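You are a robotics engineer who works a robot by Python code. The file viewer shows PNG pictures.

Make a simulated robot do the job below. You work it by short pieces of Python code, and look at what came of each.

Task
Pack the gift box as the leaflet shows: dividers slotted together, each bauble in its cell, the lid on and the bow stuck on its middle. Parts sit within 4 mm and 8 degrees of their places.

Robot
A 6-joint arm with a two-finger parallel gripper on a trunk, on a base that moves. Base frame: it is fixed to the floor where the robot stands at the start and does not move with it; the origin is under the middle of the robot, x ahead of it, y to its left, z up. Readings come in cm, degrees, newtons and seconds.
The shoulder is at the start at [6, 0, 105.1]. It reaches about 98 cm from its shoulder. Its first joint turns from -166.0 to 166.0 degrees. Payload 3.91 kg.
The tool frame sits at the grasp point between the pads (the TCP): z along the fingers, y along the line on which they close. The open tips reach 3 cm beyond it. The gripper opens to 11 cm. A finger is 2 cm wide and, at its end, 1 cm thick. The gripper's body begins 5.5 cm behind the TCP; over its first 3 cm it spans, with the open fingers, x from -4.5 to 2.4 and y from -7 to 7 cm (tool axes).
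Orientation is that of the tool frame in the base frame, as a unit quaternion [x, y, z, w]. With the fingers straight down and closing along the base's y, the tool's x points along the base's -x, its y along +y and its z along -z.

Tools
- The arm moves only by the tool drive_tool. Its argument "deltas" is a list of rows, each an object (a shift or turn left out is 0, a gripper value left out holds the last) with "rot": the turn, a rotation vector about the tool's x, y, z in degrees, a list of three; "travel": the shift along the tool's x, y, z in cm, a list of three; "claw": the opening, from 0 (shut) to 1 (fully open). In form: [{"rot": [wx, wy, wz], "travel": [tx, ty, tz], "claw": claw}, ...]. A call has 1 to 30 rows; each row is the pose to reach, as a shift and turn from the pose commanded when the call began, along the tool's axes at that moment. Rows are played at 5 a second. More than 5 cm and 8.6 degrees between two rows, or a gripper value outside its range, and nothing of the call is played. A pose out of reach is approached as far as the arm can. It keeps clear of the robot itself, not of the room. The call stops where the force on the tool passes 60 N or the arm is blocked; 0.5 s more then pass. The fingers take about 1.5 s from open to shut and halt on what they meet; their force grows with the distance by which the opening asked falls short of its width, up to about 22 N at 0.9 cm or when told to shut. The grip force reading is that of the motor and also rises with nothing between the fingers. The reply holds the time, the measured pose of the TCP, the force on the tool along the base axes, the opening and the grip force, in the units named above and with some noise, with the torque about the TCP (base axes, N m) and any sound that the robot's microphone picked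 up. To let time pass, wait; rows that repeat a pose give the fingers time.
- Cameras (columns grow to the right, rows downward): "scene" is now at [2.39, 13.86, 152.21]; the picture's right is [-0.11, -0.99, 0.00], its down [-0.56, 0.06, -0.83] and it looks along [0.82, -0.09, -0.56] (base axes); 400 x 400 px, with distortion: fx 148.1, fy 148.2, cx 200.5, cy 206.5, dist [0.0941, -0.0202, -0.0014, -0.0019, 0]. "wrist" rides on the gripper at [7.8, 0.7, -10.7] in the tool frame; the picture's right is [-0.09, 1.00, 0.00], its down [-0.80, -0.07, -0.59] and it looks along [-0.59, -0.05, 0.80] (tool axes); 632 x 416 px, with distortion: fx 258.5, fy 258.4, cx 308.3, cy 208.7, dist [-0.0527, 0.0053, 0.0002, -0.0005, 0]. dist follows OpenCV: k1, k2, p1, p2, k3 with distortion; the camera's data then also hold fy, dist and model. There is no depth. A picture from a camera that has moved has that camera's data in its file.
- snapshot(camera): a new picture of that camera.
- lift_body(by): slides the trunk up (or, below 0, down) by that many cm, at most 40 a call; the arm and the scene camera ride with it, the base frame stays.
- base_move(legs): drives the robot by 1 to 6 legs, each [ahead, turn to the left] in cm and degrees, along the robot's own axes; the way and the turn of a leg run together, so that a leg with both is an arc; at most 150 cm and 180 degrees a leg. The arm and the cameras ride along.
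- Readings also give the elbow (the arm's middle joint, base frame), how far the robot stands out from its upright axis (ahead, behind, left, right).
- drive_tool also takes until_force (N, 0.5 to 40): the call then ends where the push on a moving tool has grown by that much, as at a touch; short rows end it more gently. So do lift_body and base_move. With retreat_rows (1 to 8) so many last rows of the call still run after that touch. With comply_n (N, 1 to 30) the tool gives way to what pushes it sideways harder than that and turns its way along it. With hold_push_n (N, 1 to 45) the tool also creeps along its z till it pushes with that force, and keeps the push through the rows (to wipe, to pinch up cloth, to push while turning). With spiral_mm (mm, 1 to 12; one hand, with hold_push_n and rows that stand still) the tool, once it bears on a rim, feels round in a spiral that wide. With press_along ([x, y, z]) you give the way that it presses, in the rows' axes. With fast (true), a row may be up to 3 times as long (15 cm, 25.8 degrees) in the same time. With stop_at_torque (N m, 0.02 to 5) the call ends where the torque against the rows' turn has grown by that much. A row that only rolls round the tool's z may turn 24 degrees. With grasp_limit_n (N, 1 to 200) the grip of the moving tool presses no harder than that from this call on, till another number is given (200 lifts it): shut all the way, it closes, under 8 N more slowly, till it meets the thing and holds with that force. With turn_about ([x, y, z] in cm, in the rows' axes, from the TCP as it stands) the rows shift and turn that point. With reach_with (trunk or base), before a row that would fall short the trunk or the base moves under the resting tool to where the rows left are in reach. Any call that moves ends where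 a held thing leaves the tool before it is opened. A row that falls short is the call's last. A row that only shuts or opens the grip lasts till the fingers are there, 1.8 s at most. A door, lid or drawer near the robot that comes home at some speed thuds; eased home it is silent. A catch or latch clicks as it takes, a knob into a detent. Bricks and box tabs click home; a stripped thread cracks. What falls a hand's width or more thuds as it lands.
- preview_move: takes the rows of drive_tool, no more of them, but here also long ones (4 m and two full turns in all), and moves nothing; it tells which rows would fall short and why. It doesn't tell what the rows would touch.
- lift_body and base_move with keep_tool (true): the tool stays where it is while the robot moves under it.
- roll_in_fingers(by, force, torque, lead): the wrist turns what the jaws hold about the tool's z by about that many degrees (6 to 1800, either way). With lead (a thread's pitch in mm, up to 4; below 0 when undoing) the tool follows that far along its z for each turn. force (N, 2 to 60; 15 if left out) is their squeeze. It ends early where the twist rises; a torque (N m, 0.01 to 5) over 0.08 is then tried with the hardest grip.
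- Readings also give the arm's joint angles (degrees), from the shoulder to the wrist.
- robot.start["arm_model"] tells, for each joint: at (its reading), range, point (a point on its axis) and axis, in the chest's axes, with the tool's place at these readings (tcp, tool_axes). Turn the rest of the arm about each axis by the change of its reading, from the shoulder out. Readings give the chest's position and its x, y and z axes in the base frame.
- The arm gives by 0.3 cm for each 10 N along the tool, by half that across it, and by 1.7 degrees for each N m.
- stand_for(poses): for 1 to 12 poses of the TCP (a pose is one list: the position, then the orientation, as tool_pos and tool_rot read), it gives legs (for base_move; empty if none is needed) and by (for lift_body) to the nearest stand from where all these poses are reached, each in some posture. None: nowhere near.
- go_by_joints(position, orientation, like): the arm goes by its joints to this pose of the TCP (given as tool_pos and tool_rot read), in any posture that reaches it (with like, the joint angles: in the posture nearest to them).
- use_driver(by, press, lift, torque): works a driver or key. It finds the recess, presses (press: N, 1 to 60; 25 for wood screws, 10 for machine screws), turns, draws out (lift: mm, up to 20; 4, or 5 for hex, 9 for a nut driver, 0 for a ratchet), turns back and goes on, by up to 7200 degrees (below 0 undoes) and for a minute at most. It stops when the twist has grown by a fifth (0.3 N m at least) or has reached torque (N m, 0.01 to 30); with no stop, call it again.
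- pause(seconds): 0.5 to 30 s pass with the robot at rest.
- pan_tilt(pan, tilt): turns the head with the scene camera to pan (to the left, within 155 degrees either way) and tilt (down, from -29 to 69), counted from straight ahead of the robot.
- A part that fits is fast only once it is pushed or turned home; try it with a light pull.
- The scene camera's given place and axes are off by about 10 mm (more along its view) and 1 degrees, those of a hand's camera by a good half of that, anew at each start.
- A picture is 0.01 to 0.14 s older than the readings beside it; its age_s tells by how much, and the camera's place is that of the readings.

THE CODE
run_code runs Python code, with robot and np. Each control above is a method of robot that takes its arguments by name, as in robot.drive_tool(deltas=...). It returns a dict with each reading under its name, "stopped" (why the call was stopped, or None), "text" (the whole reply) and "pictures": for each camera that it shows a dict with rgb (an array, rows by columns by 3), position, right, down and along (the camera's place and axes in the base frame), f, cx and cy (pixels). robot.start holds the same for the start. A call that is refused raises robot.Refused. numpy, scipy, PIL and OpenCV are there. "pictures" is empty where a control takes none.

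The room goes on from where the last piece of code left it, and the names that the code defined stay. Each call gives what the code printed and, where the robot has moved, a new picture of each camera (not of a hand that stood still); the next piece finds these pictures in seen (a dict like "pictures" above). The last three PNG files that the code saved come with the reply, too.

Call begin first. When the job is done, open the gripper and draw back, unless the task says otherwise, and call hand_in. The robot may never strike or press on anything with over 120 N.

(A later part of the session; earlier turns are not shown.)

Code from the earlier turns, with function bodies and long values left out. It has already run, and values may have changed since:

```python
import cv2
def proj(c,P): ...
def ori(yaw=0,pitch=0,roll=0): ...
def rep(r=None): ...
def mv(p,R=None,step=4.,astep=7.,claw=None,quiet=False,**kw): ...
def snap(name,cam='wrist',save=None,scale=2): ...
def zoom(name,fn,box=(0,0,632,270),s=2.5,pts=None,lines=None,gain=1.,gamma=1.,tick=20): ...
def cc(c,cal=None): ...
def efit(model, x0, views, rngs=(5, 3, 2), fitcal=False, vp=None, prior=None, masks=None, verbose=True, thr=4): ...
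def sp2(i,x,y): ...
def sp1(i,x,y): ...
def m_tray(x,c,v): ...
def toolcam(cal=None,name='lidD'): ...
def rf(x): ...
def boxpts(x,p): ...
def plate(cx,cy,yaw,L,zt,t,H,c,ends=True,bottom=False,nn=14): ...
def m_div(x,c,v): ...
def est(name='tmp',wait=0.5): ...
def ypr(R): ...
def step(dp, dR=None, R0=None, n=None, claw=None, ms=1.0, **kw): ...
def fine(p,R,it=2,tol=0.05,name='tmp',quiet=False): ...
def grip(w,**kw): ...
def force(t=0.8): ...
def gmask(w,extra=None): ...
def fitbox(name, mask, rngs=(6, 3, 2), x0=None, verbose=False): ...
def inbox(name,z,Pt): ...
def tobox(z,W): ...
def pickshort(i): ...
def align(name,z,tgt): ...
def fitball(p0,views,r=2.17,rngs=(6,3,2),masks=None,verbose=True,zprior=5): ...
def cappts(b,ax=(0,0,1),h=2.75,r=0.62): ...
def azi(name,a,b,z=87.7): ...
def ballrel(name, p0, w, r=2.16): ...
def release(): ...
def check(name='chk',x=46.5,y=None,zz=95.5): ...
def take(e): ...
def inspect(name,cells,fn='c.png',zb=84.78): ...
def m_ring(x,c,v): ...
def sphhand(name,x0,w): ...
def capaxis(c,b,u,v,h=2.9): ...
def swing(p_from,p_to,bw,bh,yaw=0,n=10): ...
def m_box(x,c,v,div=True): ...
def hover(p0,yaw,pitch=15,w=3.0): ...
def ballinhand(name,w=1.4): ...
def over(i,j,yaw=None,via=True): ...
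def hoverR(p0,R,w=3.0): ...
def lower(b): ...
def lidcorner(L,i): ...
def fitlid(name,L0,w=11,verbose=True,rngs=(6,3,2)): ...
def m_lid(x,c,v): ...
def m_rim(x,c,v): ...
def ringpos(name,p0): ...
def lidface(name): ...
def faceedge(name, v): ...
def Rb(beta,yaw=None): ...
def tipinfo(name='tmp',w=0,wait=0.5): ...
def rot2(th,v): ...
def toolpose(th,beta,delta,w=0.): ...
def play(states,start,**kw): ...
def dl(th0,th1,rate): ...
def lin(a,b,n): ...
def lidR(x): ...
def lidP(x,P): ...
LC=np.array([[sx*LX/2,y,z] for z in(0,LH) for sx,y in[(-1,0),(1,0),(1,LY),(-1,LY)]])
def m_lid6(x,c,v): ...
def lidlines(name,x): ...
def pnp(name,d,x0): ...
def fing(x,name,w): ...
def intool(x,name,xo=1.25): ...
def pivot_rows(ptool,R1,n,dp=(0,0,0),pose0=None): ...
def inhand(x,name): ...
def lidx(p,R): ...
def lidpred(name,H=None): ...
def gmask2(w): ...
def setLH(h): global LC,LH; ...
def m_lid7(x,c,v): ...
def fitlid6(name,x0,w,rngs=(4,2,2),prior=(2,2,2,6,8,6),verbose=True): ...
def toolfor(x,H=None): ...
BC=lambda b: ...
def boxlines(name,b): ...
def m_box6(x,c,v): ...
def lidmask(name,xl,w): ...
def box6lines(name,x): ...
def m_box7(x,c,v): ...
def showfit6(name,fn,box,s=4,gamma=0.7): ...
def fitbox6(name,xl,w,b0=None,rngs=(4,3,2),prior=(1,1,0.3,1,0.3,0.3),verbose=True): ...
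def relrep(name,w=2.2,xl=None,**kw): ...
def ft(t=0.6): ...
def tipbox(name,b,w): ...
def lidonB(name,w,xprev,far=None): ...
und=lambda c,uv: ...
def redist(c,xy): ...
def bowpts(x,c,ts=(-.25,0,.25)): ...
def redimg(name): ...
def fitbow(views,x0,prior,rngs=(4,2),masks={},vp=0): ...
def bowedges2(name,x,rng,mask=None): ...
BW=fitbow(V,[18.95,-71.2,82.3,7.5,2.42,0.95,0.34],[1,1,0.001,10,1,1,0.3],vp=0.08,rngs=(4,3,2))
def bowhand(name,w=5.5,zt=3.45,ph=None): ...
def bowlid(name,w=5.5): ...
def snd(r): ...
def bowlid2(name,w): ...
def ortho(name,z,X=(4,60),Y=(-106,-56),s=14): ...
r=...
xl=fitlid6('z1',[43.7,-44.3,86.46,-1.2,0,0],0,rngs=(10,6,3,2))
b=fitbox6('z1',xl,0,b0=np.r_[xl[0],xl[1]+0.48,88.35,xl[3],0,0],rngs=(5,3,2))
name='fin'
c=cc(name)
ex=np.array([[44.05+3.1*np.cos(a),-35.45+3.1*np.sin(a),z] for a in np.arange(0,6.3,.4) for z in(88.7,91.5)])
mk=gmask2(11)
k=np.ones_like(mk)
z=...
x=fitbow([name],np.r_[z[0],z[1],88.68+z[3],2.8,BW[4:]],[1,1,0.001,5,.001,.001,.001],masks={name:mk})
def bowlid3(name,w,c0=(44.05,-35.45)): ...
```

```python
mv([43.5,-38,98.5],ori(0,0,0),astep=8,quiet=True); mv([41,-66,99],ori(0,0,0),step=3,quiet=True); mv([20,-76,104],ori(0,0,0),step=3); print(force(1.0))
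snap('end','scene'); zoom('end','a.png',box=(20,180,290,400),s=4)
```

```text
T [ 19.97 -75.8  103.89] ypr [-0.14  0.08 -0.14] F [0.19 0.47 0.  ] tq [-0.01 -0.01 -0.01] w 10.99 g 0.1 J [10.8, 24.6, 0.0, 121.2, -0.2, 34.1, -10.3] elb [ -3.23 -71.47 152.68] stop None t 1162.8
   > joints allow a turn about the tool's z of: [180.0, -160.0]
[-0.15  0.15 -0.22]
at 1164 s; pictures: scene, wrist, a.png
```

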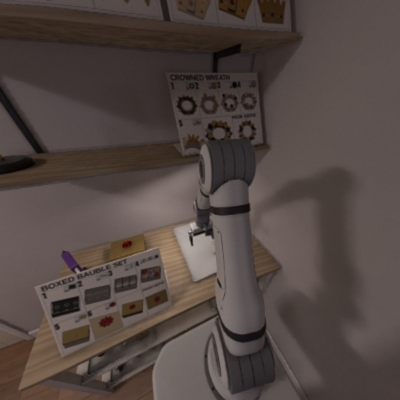

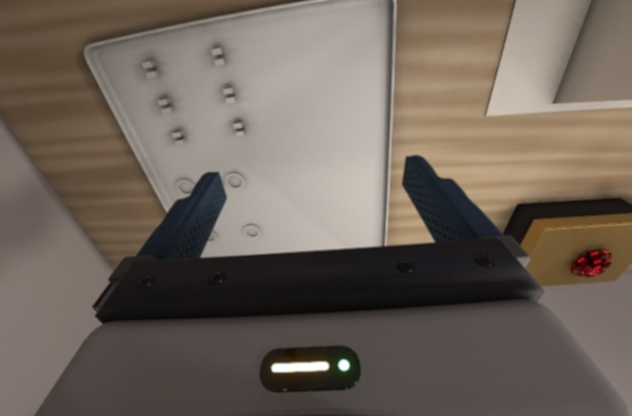

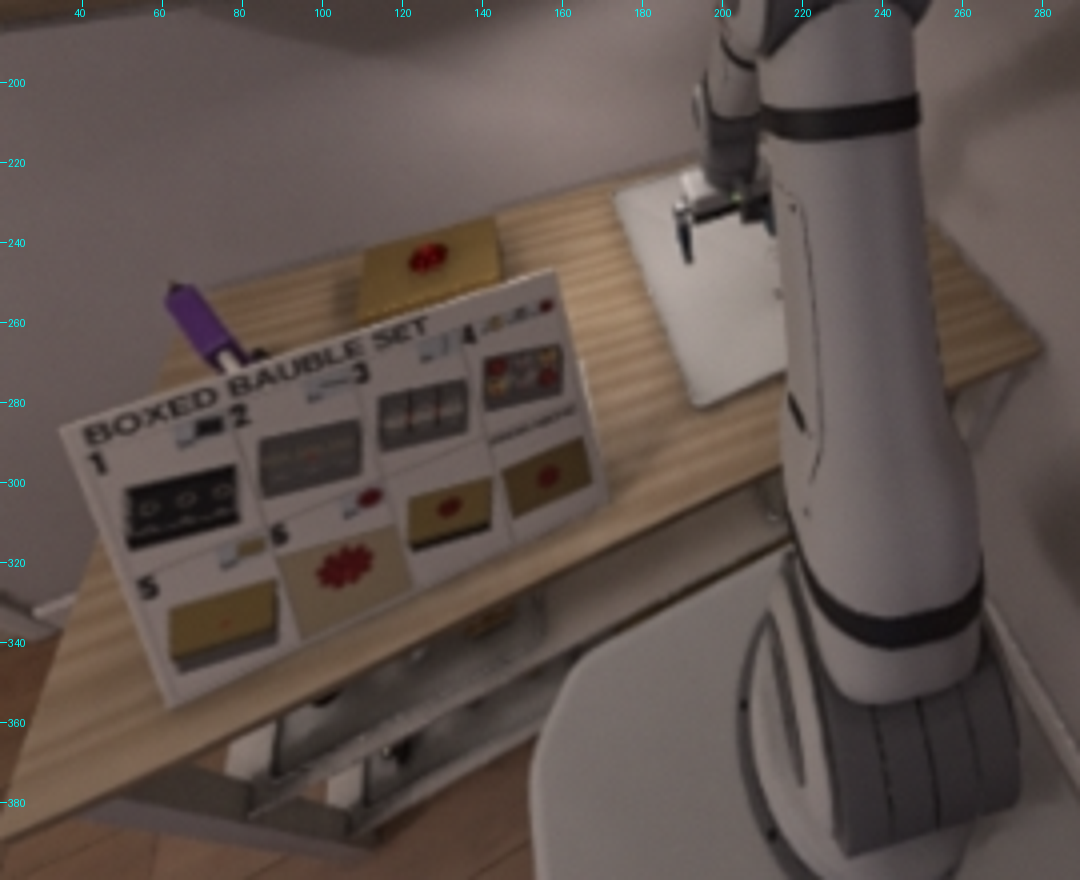

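Request:
hand_in()

```text
Handed in.
```

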